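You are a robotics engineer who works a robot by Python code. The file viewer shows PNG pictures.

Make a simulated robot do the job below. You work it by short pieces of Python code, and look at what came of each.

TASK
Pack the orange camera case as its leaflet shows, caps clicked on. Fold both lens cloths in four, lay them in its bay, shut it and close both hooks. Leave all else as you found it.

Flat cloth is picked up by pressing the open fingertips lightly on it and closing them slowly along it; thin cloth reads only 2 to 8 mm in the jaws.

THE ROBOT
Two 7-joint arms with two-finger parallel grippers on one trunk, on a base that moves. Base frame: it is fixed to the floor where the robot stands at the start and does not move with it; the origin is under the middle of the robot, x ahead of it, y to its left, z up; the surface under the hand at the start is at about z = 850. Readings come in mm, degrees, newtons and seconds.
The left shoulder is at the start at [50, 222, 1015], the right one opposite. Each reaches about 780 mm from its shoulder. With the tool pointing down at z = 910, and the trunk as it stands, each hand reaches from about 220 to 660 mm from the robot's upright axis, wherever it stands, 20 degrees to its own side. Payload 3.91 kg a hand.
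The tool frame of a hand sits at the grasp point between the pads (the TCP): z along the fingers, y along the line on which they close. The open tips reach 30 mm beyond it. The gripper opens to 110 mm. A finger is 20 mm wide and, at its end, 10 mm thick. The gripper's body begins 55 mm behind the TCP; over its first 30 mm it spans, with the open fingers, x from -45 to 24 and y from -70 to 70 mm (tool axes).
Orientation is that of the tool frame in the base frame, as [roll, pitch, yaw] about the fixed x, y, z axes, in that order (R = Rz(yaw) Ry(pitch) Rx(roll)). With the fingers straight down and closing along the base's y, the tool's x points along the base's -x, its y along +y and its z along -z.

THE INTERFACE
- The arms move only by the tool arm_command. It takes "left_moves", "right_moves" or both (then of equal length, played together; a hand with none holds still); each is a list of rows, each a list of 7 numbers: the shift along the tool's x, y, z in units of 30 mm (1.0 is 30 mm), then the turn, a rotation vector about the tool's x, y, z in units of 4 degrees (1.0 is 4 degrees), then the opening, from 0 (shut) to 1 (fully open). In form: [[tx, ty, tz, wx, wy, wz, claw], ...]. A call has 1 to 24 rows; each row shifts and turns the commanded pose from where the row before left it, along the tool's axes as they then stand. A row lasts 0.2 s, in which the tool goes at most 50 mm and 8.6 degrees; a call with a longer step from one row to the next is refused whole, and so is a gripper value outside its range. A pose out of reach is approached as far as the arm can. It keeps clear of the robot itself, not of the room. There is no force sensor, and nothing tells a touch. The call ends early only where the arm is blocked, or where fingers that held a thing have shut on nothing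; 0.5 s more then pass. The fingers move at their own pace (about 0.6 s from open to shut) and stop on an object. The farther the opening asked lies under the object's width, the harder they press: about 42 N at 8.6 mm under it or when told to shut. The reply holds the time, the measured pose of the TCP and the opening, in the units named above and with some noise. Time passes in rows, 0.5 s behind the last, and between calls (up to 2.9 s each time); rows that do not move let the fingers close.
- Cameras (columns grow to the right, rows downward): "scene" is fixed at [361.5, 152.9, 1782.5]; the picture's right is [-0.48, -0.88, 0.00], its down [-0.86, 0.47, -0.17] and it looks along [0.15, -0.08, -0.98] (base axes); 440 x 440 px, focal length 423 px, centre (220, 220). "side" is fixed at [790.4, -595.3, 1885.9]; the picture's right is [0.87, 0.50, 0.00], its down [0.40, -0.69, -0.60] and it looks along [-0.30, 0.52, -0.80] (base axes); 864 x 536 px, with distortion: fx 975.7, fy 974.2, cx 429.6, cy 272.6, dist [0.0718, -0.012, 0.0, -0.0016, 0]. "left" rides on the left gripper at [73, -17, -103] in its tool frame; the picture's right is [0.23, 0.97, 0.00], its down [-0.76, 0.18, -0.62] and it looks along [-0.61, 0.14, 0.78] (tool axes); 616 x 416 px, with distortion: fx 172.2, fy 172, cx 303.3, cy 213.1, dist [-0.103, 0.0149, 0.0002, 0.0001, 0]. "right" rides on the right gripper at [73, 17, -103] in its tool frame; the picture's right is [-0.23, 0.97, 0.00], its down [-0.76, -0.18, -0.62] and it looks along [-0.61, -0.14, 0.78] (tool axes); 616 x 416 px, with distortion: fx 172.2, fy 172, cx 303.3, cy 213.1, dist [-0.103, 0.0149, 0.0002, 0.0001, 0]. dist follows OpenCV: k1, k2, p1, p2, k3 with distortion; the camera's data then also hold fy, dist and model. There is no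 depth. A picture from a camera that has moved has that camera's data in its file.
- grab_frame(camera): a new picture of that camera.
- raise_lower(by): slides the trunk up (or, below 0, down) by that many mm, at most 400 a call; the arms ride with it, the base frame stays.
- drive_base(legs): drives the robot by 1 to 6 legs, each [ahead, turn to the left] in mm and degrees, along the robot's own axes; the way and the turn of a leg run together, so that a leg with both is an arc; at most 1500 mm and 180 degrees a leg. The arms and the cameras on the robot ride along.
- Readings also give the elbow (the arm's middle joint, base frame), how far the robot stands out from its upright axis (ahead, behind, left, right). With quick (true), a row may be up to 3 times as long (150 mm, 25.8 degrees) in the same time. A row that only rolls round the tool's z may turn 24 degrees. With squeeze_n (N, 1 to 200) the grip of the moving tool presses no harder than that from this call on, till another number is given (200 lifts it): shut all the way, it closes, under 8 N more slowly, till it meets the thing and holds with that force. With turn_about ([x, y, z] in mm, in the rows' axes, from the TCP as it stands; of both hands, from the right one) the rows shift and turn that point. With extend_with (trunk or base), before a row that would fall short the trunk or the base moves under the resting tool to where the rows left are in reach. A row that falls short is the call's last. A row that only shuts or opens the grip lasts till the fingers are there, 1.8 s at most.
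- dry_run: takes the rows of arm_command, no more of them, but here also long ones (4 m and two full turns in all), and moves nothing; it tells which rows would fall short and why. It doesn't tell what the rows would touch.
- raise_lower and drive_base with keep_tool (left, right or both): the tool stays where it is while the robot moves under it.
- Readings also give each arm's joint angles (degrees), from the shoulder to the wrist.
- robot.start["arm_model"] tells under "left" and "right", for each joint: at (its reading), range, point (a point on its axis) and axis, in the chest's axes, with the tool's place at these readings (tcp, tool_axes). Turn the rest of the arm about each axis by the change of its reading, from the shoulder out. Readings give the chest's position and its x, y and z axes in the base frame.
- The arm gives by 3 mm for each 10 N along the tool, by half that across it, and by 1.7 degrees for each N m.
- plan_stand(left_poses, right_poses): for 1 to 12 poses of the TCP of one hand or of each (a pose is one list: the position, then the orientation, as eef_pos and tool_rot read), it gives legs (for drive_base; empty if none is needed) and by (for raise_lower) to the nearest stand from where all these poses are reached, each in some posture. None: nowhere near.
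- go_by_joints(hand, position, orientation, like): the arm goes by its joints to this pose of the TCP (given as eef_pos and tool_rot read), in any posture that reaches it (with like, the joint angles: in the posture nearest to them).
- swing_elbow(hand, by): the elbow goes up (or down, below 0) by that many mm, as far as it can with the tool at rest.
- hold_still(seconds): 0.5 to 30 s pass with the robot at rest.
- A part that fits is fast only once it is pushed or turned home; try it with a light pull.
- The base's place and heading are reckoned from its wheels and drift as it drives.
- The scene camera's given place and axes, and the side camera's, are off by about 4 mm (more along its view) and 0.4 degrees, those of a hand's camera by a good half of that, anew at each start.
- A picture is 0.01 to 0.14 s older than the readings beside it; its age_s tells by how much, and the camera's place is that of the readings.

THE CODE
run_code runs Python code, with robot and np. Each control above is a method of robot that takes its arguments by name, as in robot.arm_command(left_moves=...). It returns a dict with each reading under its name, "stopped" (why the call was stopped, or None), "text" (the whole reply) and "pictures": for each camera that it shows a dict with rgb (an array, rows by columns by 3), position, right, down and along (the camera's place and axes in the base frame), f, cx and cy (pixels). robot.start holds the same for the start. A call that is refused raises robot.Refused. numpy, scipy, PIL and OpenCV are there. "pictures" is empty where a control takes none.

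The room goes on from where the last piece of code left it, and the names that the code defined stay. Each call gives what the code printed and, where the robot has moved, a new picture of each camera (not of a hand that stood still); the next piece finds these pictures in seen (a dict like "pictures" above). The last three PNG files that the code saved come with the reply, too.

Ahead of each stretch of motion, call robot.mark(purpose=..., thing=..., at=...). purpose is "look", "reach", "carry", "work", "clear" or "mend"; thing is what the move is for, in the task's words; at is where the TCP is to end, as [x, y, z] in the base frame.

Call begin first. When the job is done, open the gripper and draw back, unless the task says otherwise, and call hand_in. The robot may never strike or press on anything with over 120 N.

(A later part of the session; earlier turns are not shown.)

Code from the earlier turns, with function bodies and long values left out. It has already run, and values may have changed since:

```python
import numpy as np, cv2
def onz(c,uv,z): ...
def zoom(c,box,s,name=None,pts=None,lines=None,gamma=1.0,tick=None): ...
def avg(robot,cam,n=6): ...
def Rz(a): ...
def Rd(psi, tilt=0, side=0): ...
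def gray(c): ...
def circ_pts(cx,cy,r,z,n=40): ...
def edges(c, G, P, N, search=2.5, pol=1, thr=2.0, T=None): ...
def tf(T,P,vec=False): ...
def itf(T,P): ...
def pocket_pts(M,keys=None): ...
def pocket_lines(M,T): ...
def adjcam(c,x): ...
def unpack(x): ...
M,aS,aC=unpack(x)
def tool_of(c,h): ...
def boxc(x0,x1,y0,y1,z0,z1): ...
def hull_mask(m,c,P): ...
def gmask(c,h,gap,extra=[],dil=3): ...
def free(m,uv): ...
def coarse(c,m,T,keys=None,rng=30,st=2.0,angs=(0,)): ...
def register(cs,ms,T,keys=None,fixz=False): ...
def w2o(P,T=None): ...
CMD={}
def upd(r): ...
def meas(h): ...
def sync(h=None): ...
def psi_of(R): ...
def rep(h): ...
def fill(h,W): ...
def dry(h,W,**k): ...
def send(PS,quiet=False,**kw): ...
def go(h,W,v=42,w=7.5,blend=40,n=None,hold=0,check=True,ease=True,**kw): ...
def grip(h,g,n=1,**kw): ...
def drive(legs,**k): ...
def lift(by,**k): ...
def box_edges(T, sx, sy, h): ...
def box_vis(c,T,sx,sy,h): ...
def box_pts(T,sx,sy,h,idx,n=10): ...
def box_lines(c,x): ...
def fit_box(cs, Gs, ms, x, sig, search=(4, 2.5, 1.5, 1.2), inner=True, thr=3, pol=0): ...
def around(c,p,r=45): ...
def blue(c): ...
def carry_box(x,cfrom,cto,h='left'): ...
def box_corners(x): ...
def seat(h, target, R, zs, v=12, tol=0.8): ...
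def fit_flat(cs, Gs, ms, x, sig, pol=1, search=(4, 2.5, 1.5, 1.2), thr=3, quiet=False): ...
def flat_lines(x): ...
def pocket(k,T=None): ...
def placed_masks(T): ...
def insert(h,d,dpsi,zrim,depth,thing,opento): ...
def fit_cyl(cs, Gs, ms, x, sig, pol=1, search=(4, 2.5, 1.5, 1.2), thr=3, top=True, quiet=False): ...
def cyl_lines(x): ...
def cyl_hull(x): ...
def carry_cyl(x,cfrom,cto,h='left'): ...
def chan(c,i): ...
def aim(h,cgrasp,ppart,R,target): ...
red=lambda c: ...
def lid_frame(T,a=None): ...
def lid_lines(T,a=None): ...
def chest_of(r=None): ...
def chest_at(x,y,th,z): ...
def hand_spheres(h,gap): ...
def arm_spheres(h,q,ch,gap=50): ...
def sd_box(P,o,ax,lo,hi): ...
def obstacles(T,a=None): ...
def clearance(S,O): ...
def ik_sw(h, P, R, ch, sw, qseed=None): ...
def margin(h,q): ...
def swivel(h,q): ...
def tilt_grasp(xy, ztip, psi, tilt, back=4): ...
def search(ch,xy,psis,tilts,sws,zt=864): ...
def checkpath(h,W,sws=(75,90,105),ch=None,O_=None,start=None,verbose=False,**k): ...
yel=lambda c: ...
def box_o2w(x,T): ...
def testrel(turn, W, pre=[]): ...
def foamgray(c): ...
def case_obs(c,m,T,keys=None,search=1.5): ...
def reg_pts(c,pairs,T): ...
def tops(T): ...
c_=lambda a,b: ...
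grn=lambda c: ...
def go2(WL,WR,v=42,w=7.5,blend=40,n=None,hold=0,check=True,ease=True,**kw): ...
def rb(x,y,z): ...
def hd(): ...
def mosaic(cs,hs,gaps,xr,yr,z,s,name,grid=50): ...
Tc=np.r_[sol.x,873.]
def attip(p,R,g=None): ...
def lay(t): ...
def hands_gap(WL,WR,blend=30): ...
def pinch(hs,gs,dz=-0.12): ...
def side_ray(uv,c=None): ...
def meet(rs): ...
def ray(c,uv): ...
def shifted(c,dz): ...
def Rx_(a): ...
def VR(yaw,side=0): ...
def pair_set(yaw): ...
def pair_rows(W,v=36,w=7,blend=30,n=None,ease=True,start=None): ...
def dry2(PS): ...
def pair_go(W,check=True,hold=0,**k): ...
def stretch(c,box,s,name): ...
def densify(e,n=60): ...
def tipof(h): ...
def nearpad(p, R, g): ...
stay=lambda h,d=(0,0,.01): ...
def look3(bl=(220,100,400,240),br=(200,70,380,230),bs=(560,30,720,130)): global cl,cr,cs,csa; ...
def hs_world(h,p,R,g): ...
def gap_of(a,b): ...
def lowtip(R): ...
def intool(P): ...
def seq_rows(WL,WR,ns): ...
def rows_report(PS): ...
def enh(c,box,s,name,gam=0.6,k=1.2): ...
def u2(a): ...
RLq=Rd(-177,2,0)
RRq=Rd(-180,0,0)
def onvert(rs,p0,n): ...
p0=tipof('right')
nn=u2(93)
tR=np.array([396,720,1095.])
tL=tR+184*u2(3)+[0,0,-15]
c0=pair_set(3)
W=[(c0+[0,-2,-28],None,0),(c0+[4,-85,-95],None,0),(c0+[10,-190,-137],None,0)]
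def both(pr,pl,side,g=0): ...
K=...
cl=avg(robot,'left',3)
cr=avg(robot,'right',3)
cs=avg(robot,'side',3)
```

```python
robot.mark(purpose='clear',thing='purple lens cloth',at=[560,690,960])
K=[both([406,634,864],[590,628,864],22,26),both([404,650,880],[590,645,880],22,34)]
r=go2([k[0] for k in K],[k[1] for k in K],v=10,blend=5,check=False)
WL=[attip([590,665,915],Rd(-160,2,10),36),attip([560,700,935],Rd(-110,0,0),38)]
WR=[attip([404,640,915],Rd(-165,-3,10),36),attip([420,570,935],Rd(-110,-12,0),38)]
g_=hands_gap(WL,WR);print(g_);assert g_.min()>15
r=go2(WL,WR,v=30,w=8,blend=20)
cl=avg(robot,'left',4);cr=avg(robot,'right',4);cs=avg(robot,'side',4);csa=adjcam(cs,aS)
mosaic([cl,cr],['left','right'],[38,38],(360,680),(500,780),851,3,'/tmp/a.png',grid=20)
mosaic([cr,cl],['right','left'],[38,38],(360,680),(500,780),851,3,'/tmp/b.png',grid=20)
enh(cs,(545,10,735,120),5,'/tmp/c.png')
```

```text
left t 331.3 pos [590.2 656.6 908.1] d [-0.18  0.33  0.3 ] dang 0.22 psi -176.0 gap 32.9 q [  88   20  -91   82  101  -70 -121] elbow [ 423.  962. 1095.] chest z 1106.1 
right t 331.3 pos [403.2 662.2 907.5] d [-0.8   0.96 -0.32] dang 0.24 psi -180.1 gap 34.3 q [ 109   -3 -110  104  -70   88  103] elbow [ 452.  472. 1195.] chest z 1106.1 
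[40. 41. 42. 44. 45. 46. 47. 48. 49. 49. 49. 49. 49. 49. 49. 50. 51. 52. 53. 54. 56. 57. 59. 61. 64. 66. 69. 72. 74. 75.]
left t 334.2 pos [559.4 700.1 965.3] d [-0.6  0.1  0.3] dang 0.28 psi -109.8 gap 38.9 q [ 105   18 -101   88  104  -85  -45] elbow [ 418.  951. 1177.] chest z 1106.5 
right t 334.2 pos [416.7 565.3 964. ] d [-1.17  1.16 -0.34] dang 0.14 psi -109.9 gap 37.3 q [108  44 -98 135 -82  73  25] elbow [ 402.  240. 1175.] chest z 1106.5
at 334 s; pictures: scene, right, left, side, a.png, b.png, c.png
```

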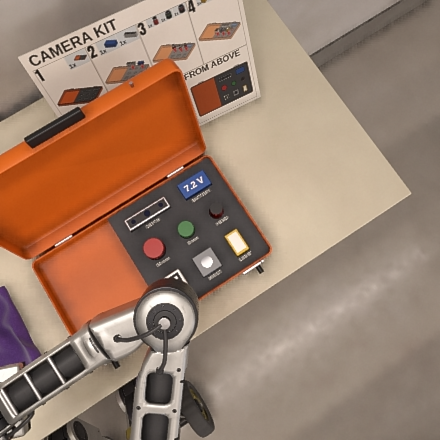

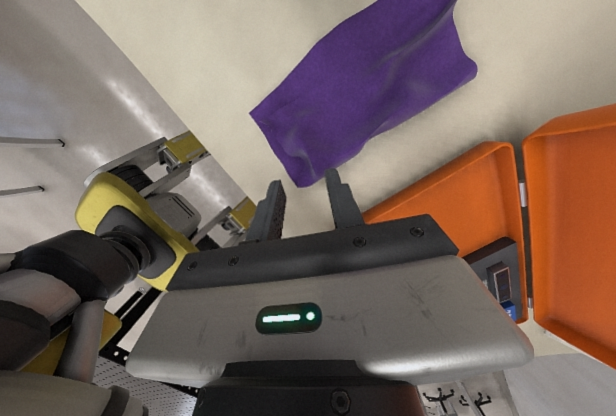

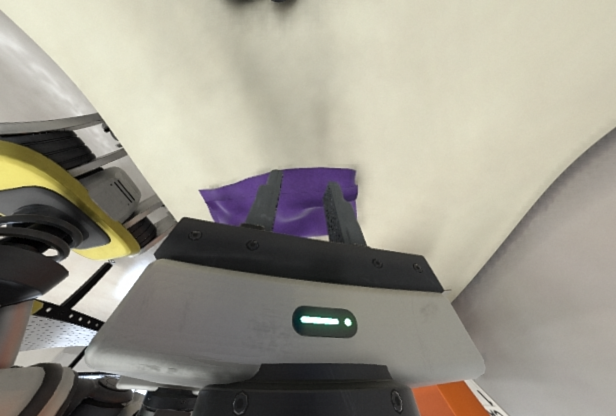

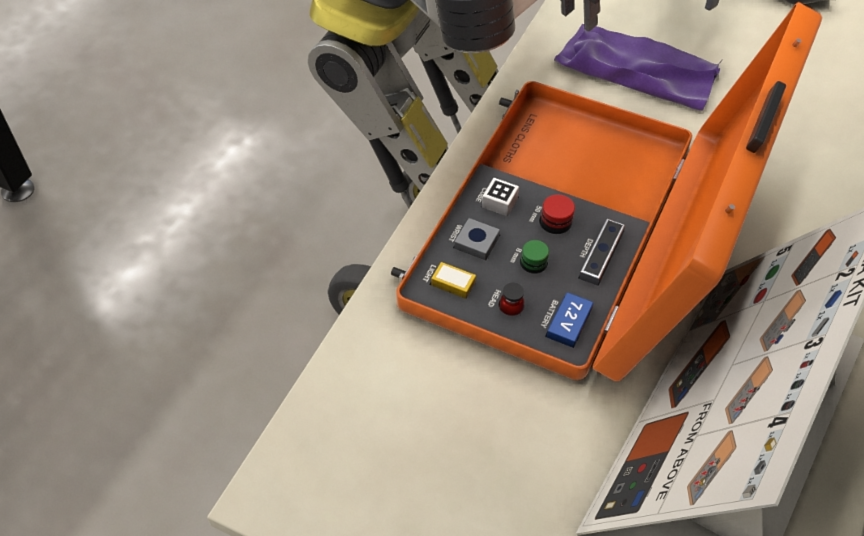

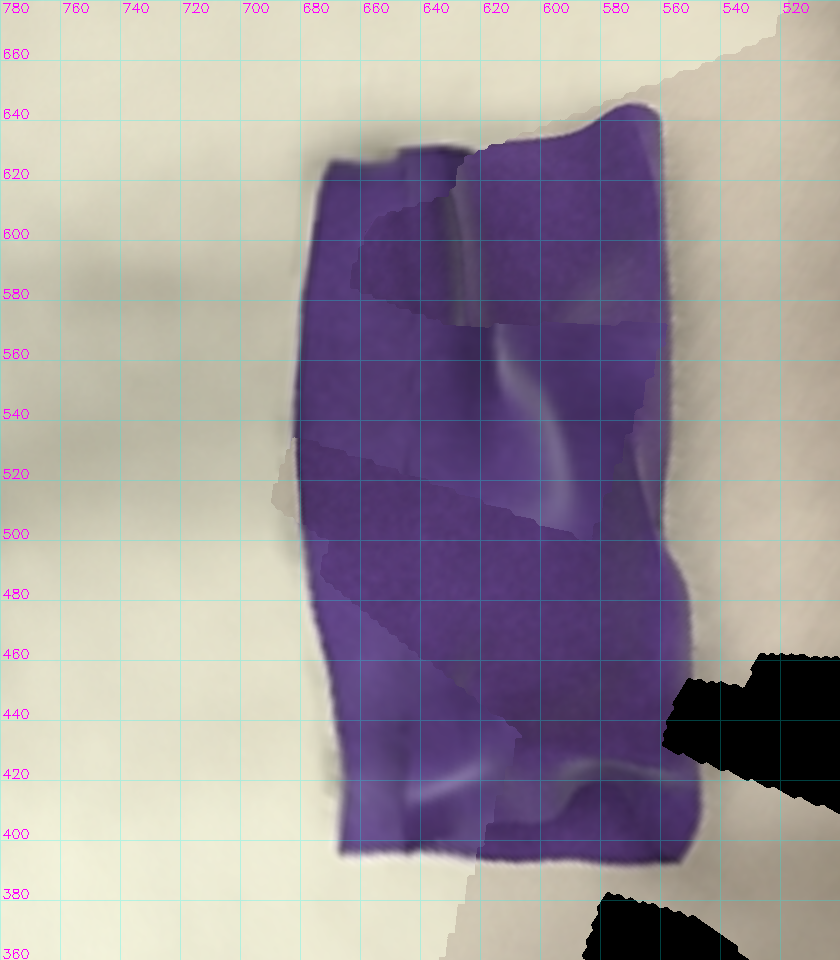

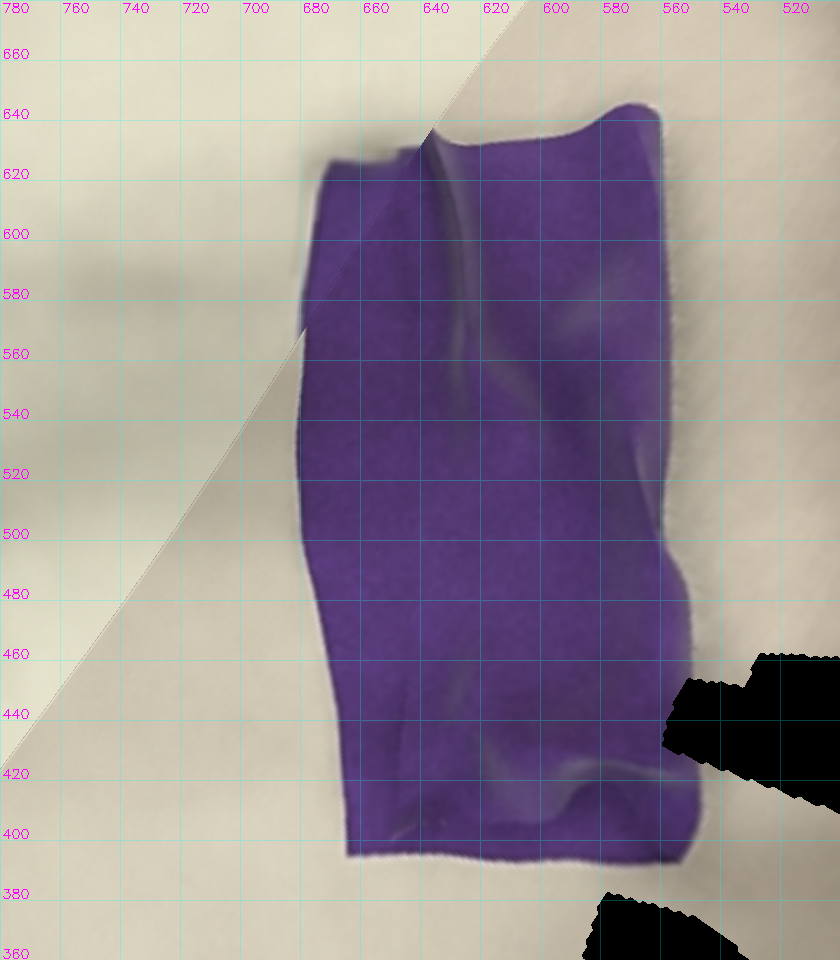

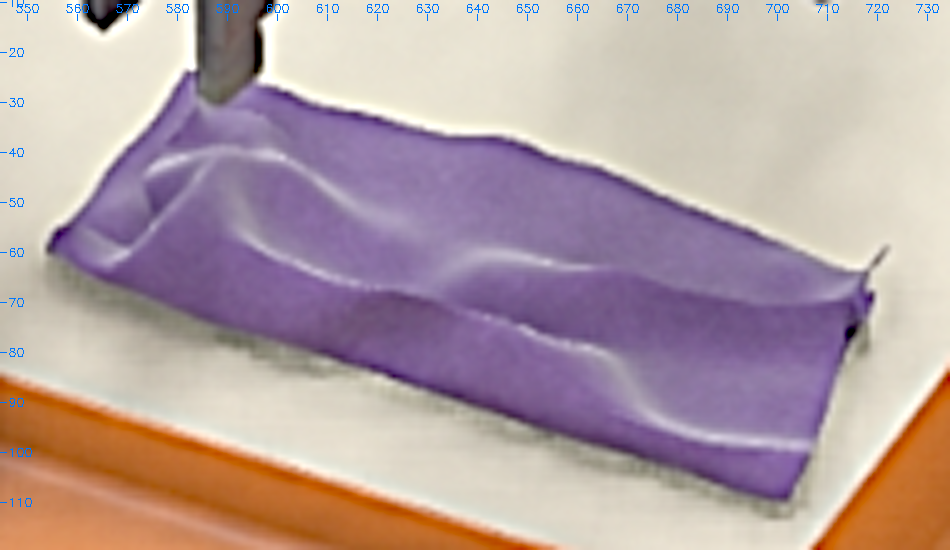

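```python
RLm=Rd(-88,2,0);RRm=Rd(-88,-24,0)
tLm=np.array([509.5,668,849.0]);tRm=np.array([512.8,574,852.7])
WL=[attip(tLm+[0,0,30],RLm,40),attip(tLm,RLm,40)];WR=[attip(tRm+[-8,0,42],RRm,42),attip(tRm+[0,0,24],RRm,42),attip(tRm,RRm,42)]
g_=hands_gap(WL,WR,blend=12);print(g_);assert g_.min()>14
robot.mark(purpose='reach',thing='purple lens cloth',at=[float(v) for v in WL[-1][0]])
r=go2(WL,WR,v=18,blend=12)
robot.mark(purpose='work',thing='purple lens cloth',at=[float(v) for v in WL[-1][0]])
r=send({'left':[(CMD['left'][0],RLm,g) for g in (20,0)],'right':[(CMD['right'][0],RRm,g) for g in (21,0)]})
look3(bl=(160,80,440,260),br=(160,40,440,260))
```

```text
[75. 72. 69. 65. 61. 58. 54. 50. 47. 44. 41. 38. 35. 33. 31. 29. 27. 26. 25. 24. 23. 23. 23. 23. 23. 23. 23. 23. 23. 23.]
left t 336.6 pos [509.4 668.9 881.8] d [-0.06 -0.15  2.82] dang 0.14 psi -88.0 gap 38.9 q [  99   16 -107   98   97  -73  -11] elbow [ 427.  942. 1146.] chest z 1106.1 
right t 336.6 pos [512.7 563.3 882.9] d [-0.53  1.49  2.79] dang 0.30 psi -87.9 gap 40.2 q [  90   48 -100  114  -84   58  -26] elbow [ 401.  225. 1104.] chest z 1106.1 
left t 342.4 pos [509.  668.9 881.9] d [-0.46 -0.15  2.92] dang 0.51 psi -87.9 gap 0.0 q [  99   16 -107   99   97  -72  -11] elbow [ 427.  943. 1146.] chest z 1105.8 
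right t 342.4 pos [512.5 563.9 883. ] d [-0.73  2.09  2.89] dang 0.51 psi -87.7 gap 3.8 q [  91   48 -100  114  -84   58  -26] elbow [ 401.  226. 1104.] chest z 1105.8
at 342 s; pictures: scene, right, left, side, a.png, b.png, c.png
```

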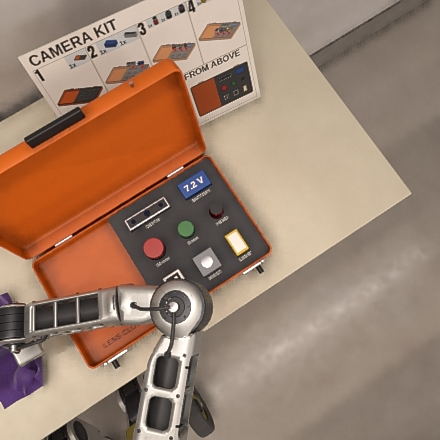

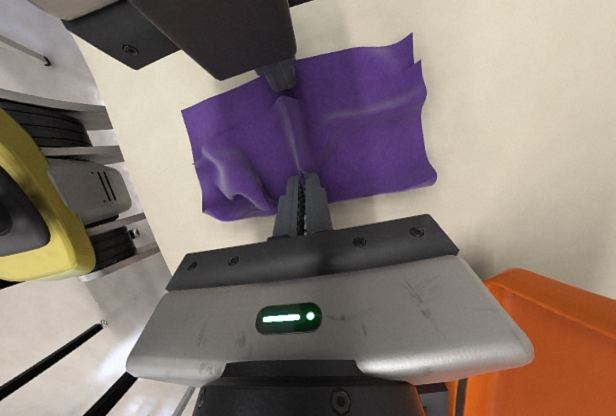

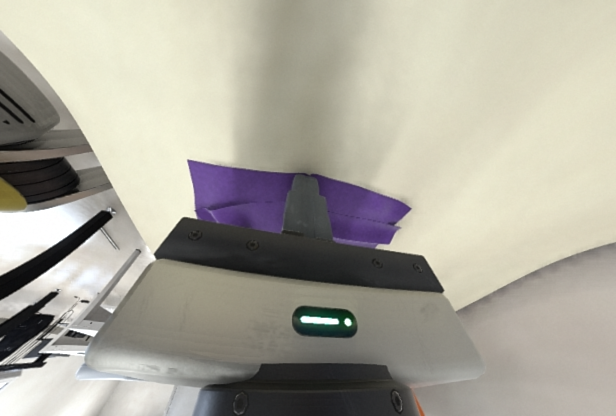

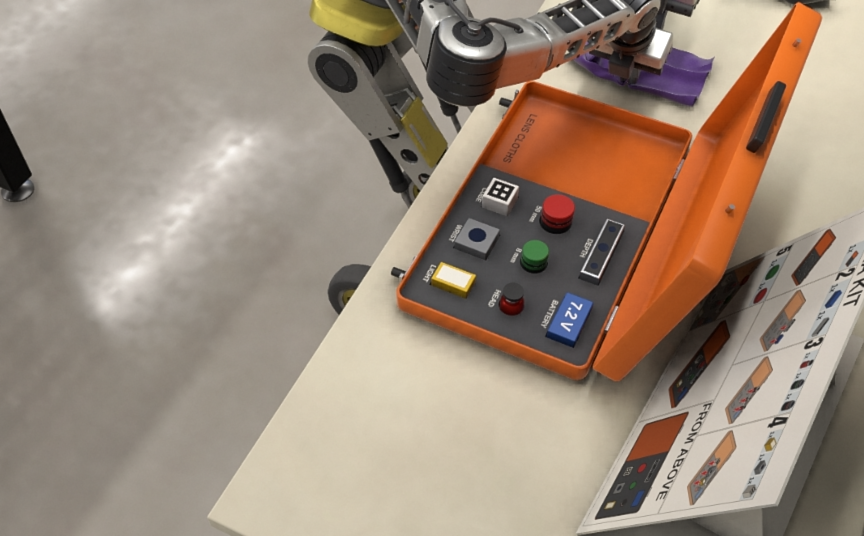

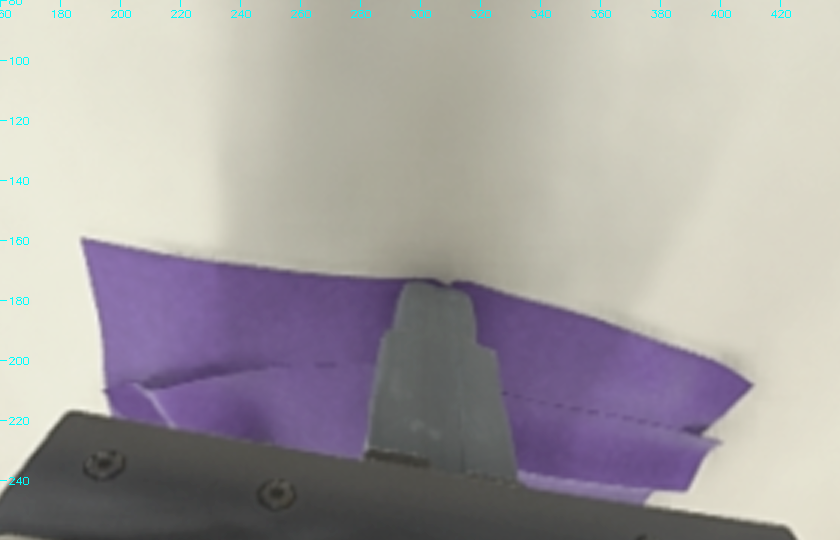

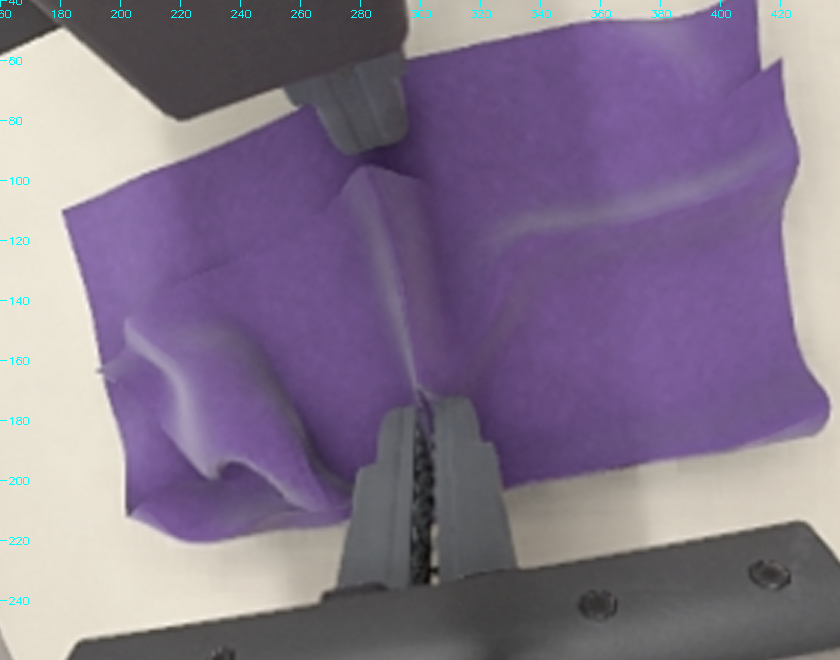

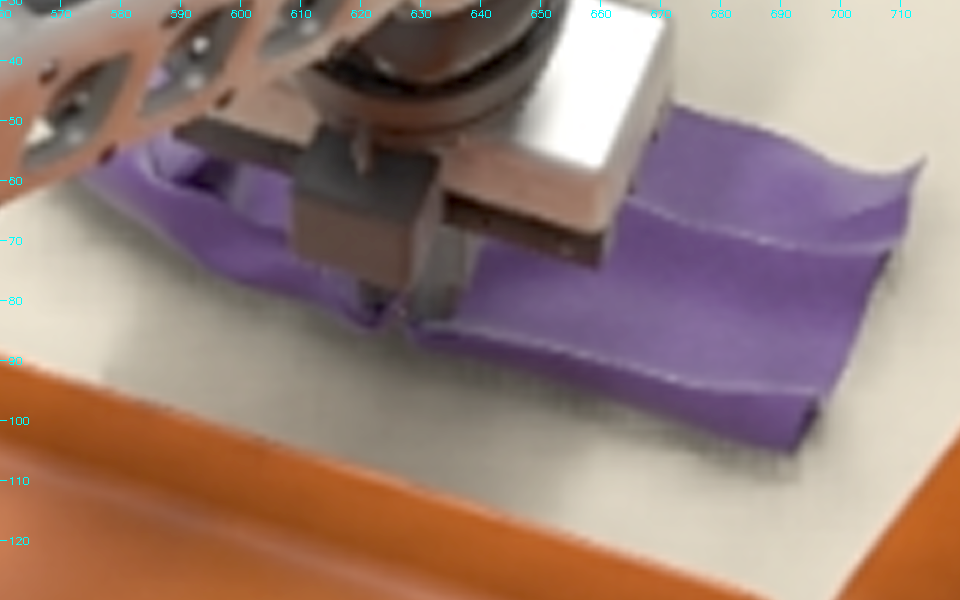

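```python
robot.mark(purpose='mend',thing='purple lens cloth',at=[float(v) for v in tLm+[0,0,45]])
r=go('left',[attip(tLm+[0,0,9],RLm,0),attip(tLm+[0,0,16],RLm,46)],n=3,ease=False,blend=3,check=False)
cl=avg(robot,'left',4);cr=avg(robot,'right',4)
mosaic([cr,cl],['right','left'],[4,46],(360,680),(500,780),851,3,'/tmp/a.png',grid=20)
mosaic([cl,cr],['left','right'],[46,4],(360,680),(500,780),851,3,'/tmp/b.png',grid=20)
```

```text
left t 343.5 pos [508.5 669.8 894.8] d [-0.96  0.75 -0.18] dang 0.10 psi -87.9 gap 45.9 q [ 100   16 -106   99   98  -74  -11] elbow [ 425.  945. 1152.] chest z 1105.8
at 343 s; pictures: scene, left, side, a.png, b.png
```

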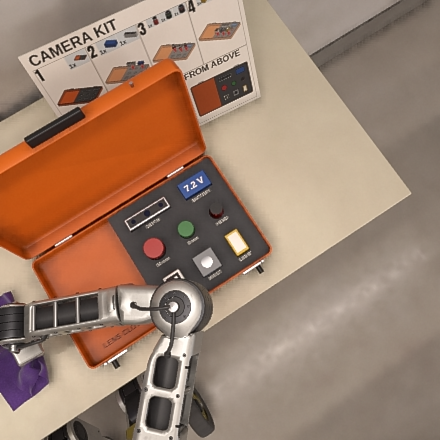

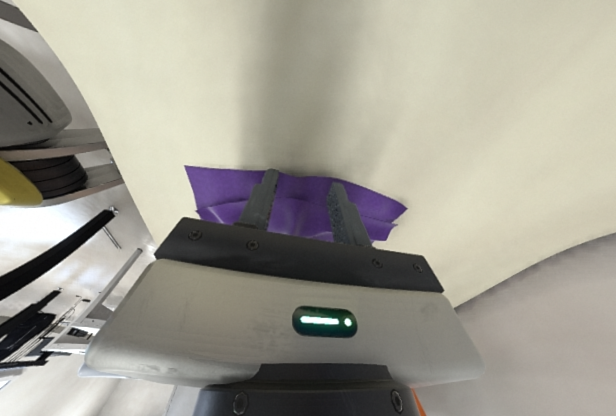

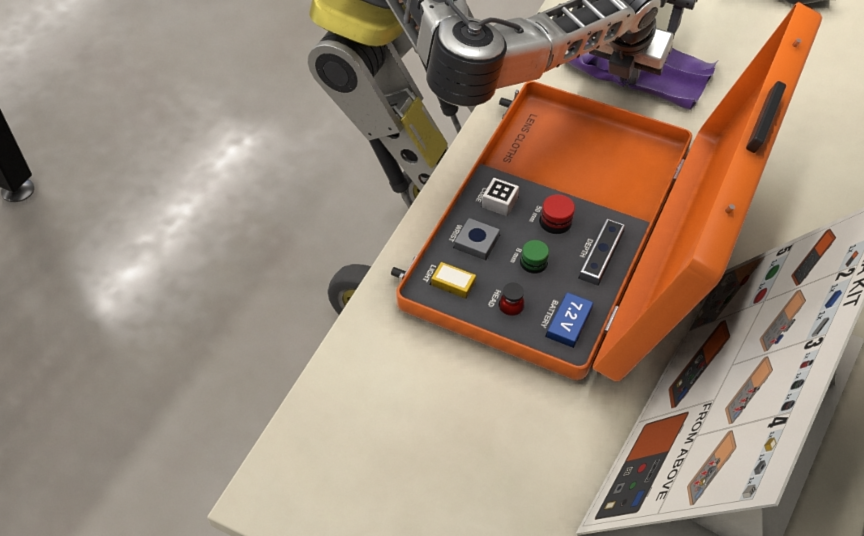

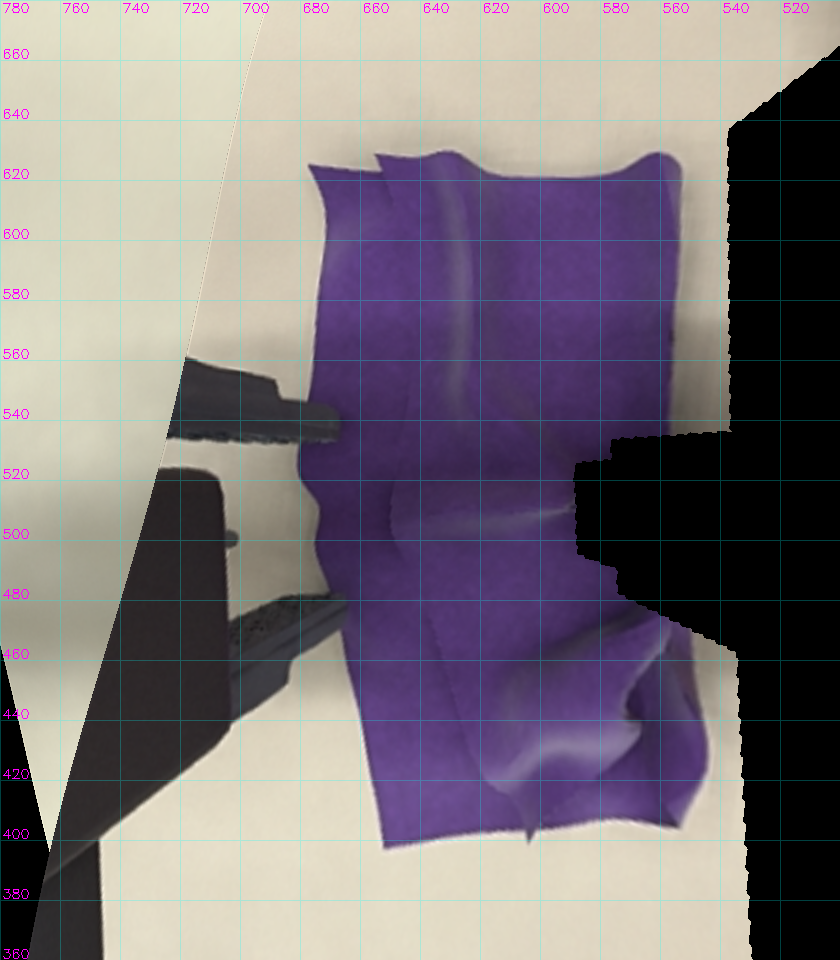

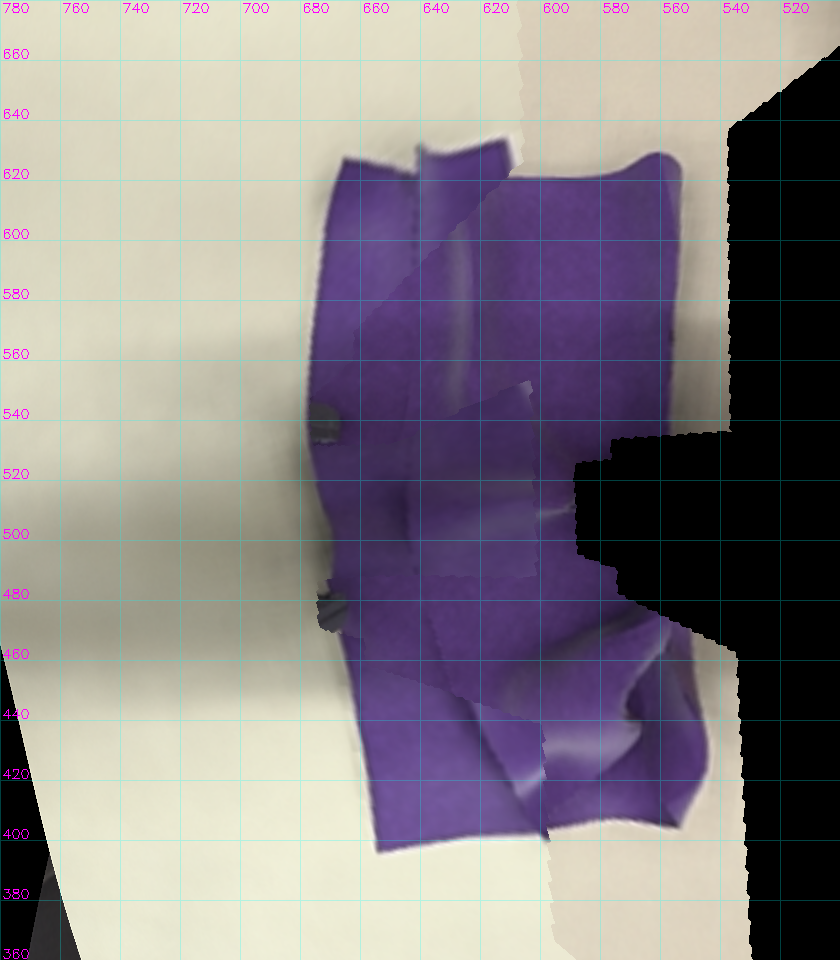

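```python
tLm=np.array([509.5,660.5,849.7])
robot.mark(purpose='mend',thing='purple lens cloth',at=[float(v) for v in tLm+[0,0,30]])
r=go('left',[attip(tLm+[0,0,8],RLm,46),attip(tLm,RLm,46)],v=8,blend=3,check=False)
r=pinch(['left'],[41,36,30],dz=0)
cl=avg(robot,'left',2);cr=avg(robot,'right',2)
enh(cl,(240,140,380,230),7,'/tmp/a.png');enh(cr,(220,40,360,160),7,'/tmp/b.png')
```

```text
left t 344.5 pos [508.5 661.6 881.9] d [-0.96  0.05  2.22] dang 0.25 psi -87.8 gap 45.9 q [  98   15 -106   98   97  -73  -10] elbow [ 429.  936. 1144.] chest z 1105.9 
left t 345.9 pos [508.5 661.5 881.9] d [-0.96 -0.05  2.22] dang 0.42 psi -87.7 gap 29.4 q [  98   15 -106   98   97  -73  -10] elbow [ 429.  937. 1144.] chest z 1105.8
at 346 s; pictures: scene, left, side, a.png, b.png
```

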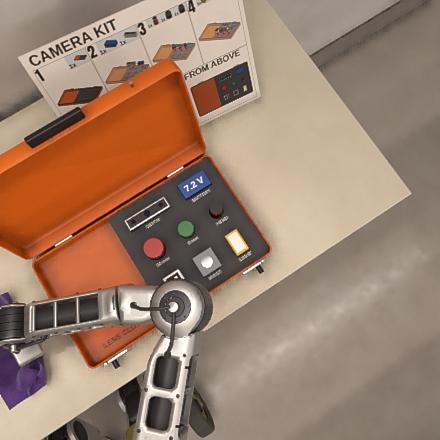

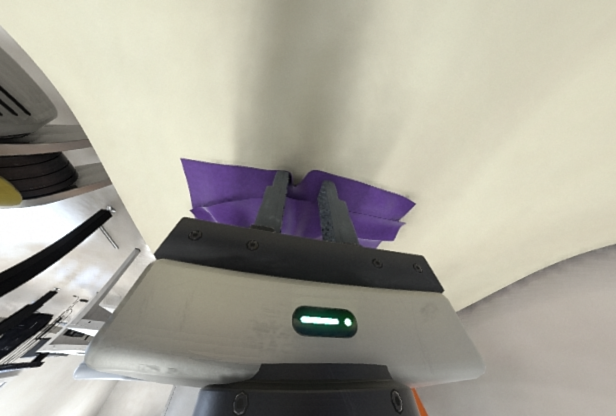

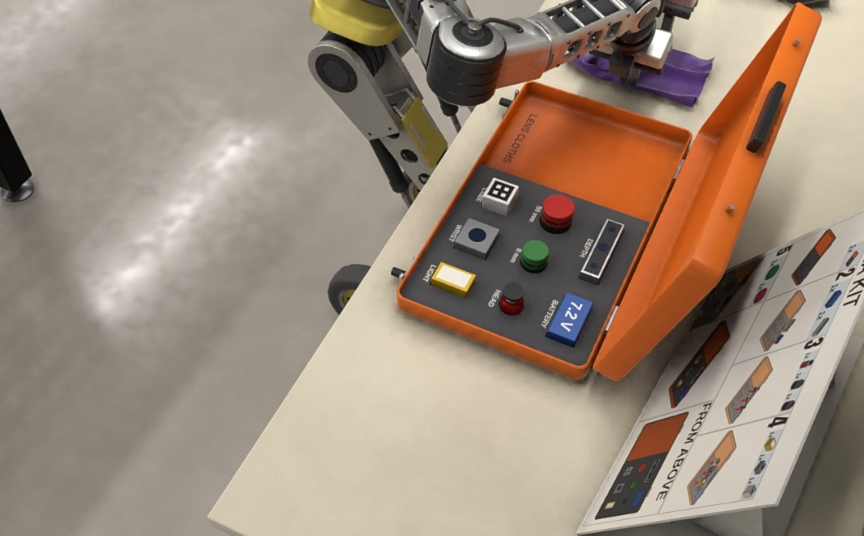

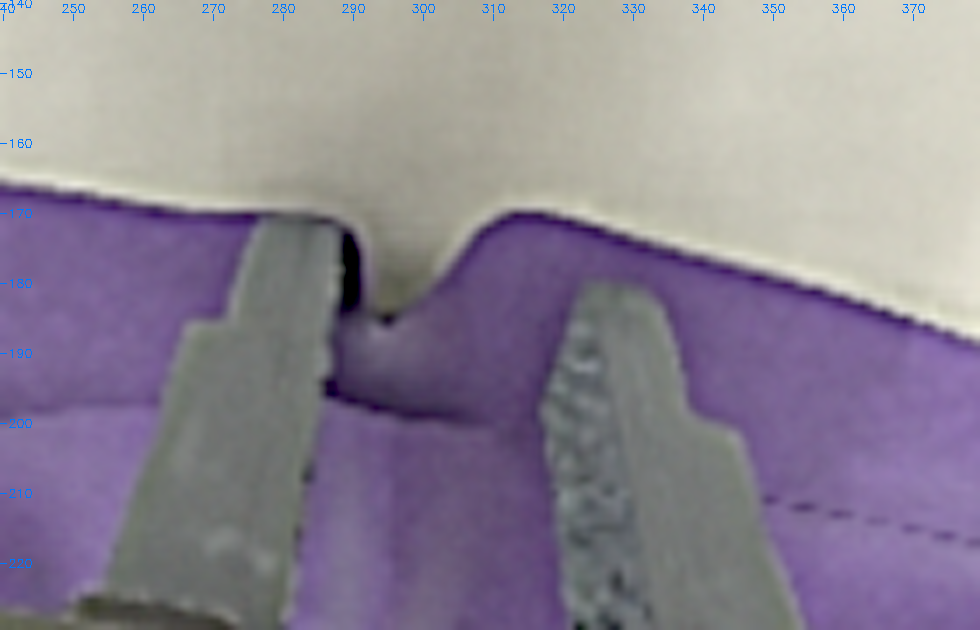

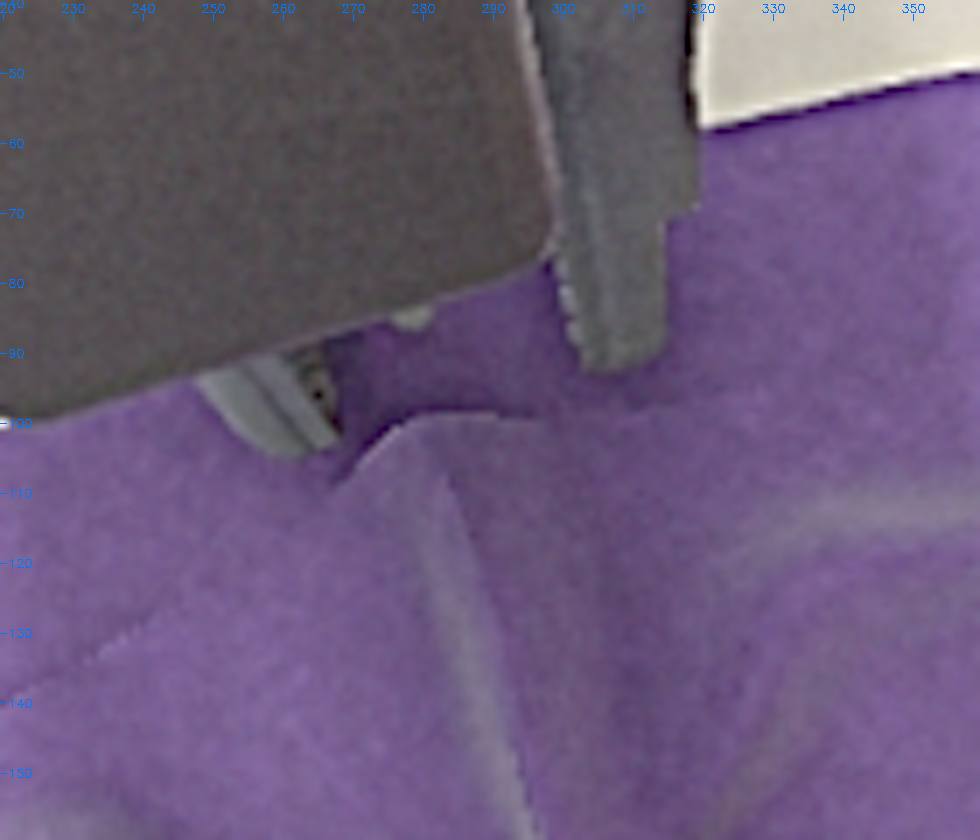

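```python
robot.mark(purpose='work',thing='purple lens cloth',at=[509,661,1020])
r=pinch(['left'],[24,18,12,0],dz=0)
assert meas('left')[2]>1
c0=pair_set(92);print(c0)
r=pair_go([(c0+[0,0,150],None,0)],v=18)
look3(bl=(230,90,390,240),br=(220,50,380,230),bs=(560,0,760,110))
```

```text
left t 347.7 pos [509.1 661.3 882.1] d [-0.36 -0.25  2.42] dang 0.33 psi -88.1 gap 8.4 q [  98   15 -106   98   97  -73  -11] elbow [ 429.  937. 1143.] chest z 1105.8 
[511.15 617.25 851.2 ]
left t 350.2 pos [ 509.1  662.  1029.3] d [-0.36  0.45 -0.38] dang 0.14 psi -88.1 gap 1.9 q [112  16 -96  94 112 -87 -15] elbow [ 409.  940. 1215.] chest z 1105.6 
right t 350.2 pos [ 512.7  563.1 1029.8] d [-0.53  1.29 -0.31] dang 0.34 psi -87.7 gap 2.4 q [106  47 -90 111 -66  75 -24] elbow [ 394.  227. 1164.] chest z 1105.6
at 351 s; pictures: scene, right, left, side, a.png, b.png, c.png
```

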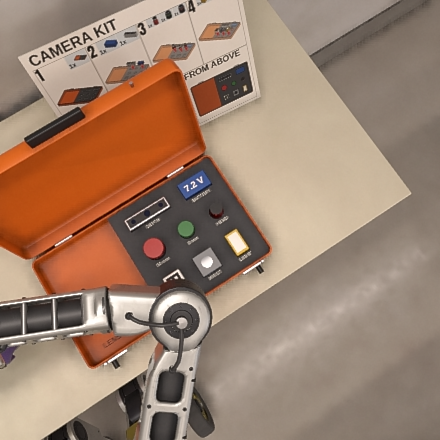

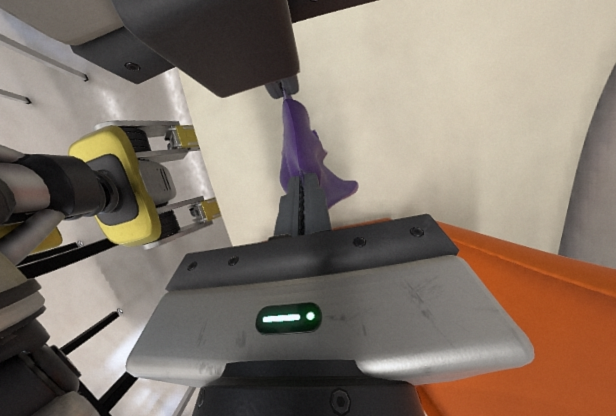

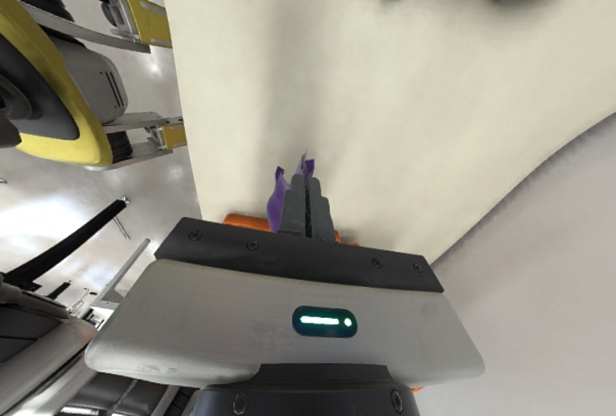

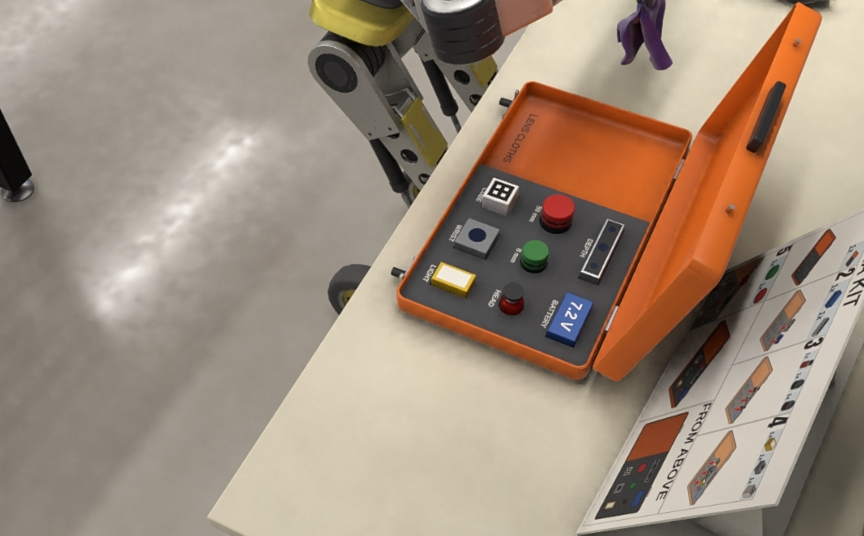

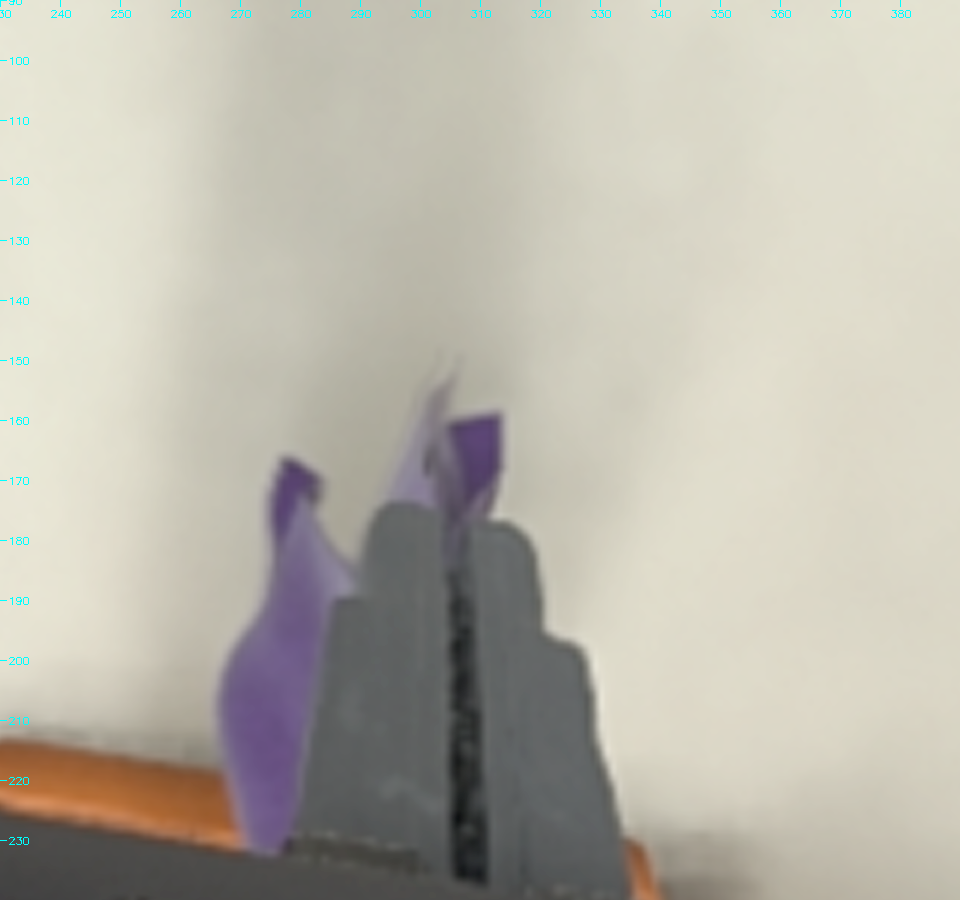

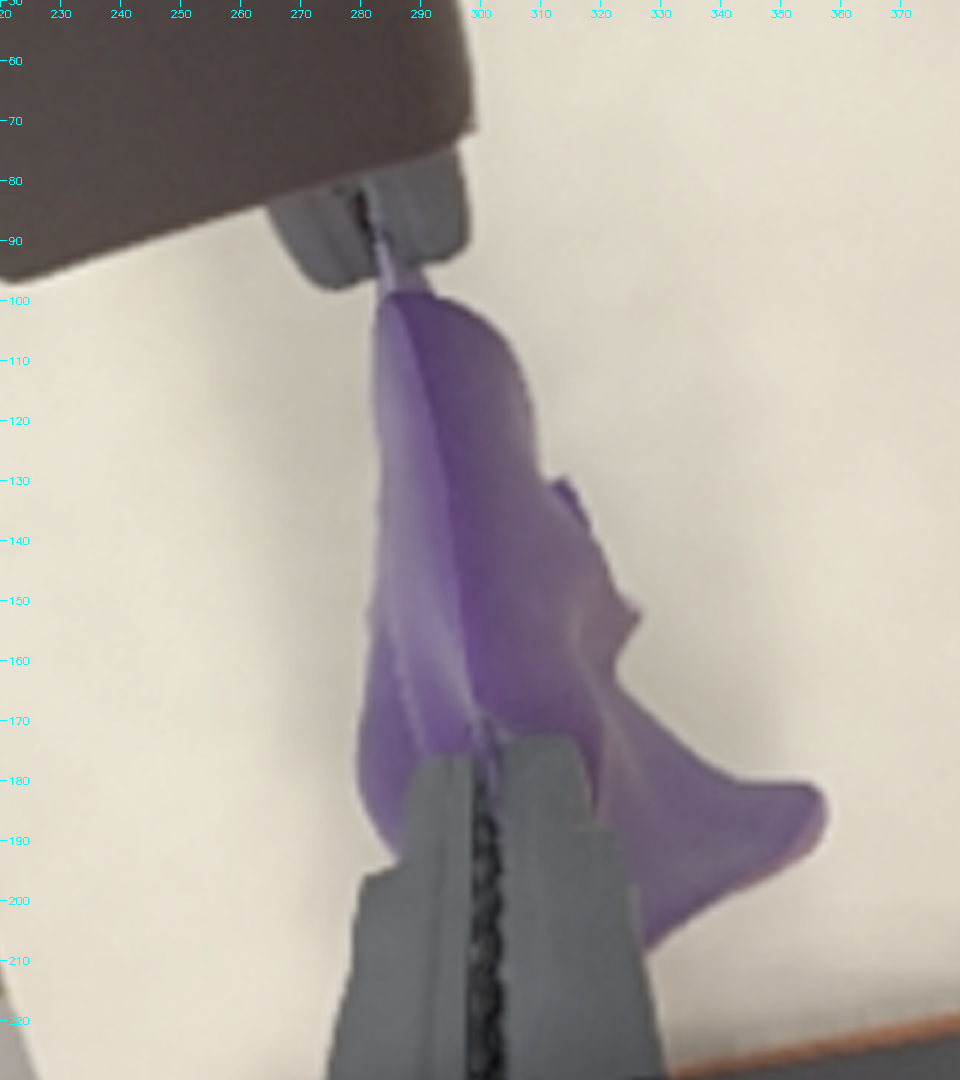

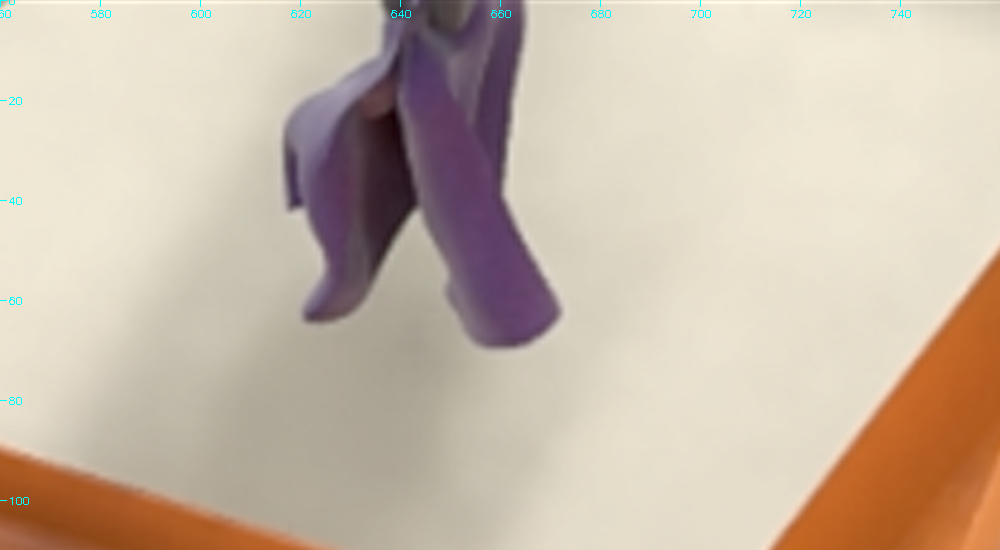

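```python
cl=avg(robot,'left',6);cr=avg(robot,'right',6);cs=avg(robot,'side',6);csa=adjcam(cs,aS)
enh(cl,(255,135,335,235),9,'/tmp/a.png')
for nl,ul in (('a',(277,166)),('b',(306,150)),('c',(313,159)),('d',(283,171))):
    for ns,us in (('s1',(617.5,41.5)),('s2',(621,63)),('s3',(650,58))):
        m=meet([ray(cl,ul),side_ray(us)])
        if m[1][0]<4: print(nl,ns,m)
    for nr,ur in (('r1',(326.5,152)),('r2',(314,130))):
        m=meet([ray(cl,ul),ray(cr,ur)])
        if m[1][0]<4: print(nl,nr,m)
    print(nl,[onz(cl,ul,z).round().tolist() for z in (890,905)])
print(meet([ray(cr,(357,185)),side_ray((671.5,62))]))
C=lambda x,y,z: tf(Tc,np.array([x,y,z-873.]))
yaw=Tc[2]+90;yc=226
W=[(C(45,yc,1003),VR(yaw),0),(C(42,yc,955),VR(yaw),0),(C(0,yc,912),VR(yaw,-6),0),(C(-55,yc,874),VR(yaw,-14),0),(C(-80,yc,864),VR(yaw,-18),0)]
PS,_=pair_rows(W,v=30,blend=15);print(len(PS['left']),dry2(PS))
```

```text
a s1 (array([475.4, 614.1, 880.8]), [2.2, 2.2])
a [[478.0, 619.0, 890.0], [479.0, 627.0, 905.0]]
b s3 (array([520.3, 639.9, 848.3]), [3.0, 3.0])
b [[513.0, 654.0, 890.0], [512.0, 659.0, 905.0]]
c s3 (array([528.6, 630.3, 857.8]), [3.1, 3.1])
c r1 (array([542.4, 613. , 810.3]), [3.4, 3.4])
c r2 (array([528. , 642.1, 885.3]), [0.8, 0.8])
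c [[527.0, 644.0, 890.0], [524.0, 650.0, 905.0]]
d s2 (array([489.1, 596.8, 857.7]), [1.0, 1.0])
d [[488.0, 613.0, 890.0], [488.0, 621.0, 905.0]]
(array([573.7, 558. , 923. ]), [0.0, 0.0])
16 left hand would fall short: row 7, 8, 9 (row 7: joint 2 at its end (1 is at the shoulder); short by 9.0 mm and 0.0 degrees; no clear posture reaches the last pose from here; it does with the tool turned by [-14.0, -1.0, -5.0] degrees about the base axes; with extend_with the robot looks for a place from which the rows are in reach)
at 351 s; pictures: scene, side, a.png
```

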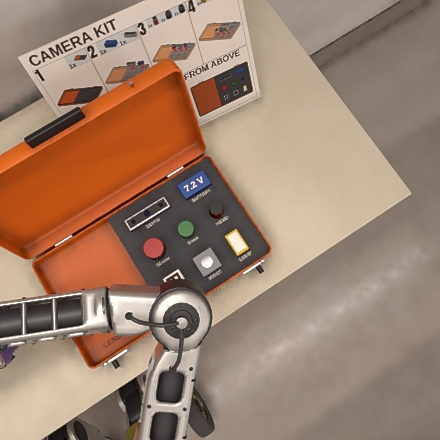

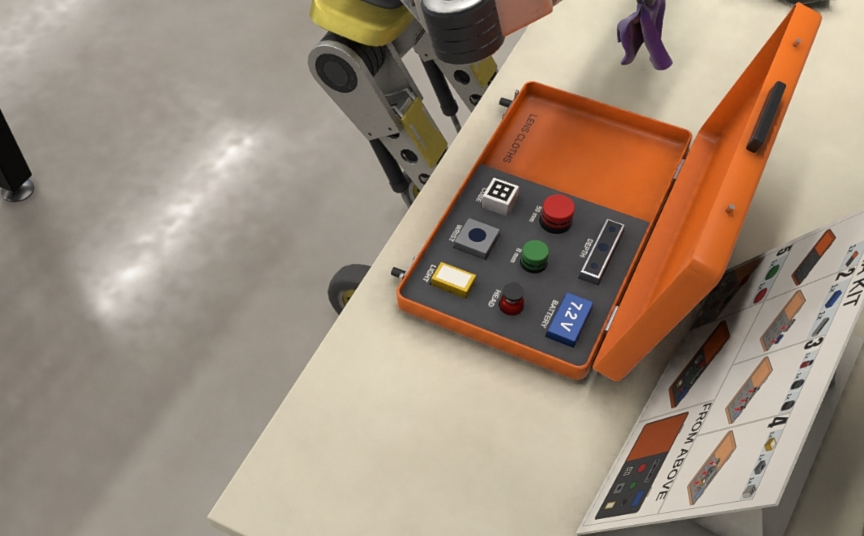

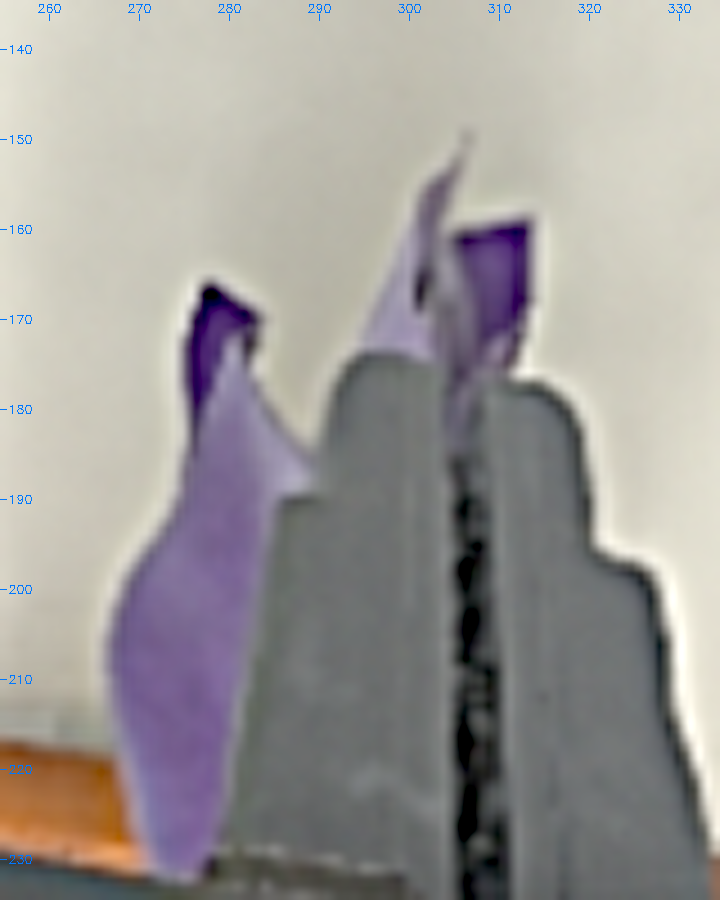

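```python
robot.mark(purpose='carry',thing='purple lens cloth',at=[560,430,1030])
r=drive([[-10,-15]])
c0=pair_set(92+hd()-4.1);print(c0,hd())
cr=avg(robot,'right',4);cl=avg(robot,'left',4)
def case_lines(T):
    return [tf(T,np.array(p,float)) for p in ([[-124,-125,11],[124,-125,11],[124,319,11],[-124,319,11],[-124,-125,11]],[[-121,131,0],[121,131,0]])]
try: zoom(cl,(160,150,420,290),4,'/tmp/a.png',lines=case_lines(Tc))
except Exception as e: print(e)
PS,_=pair_rows(W,v=30,blend=15);print(len(PS['left']),dry2(PS))
```

```text
base [98.7, 638.6, -11.2] None
[ 482.12  515.71 1000.89] -11.2
14 every row is in reach
at 353 s; pictures: scene, right, left, side, a.png
```

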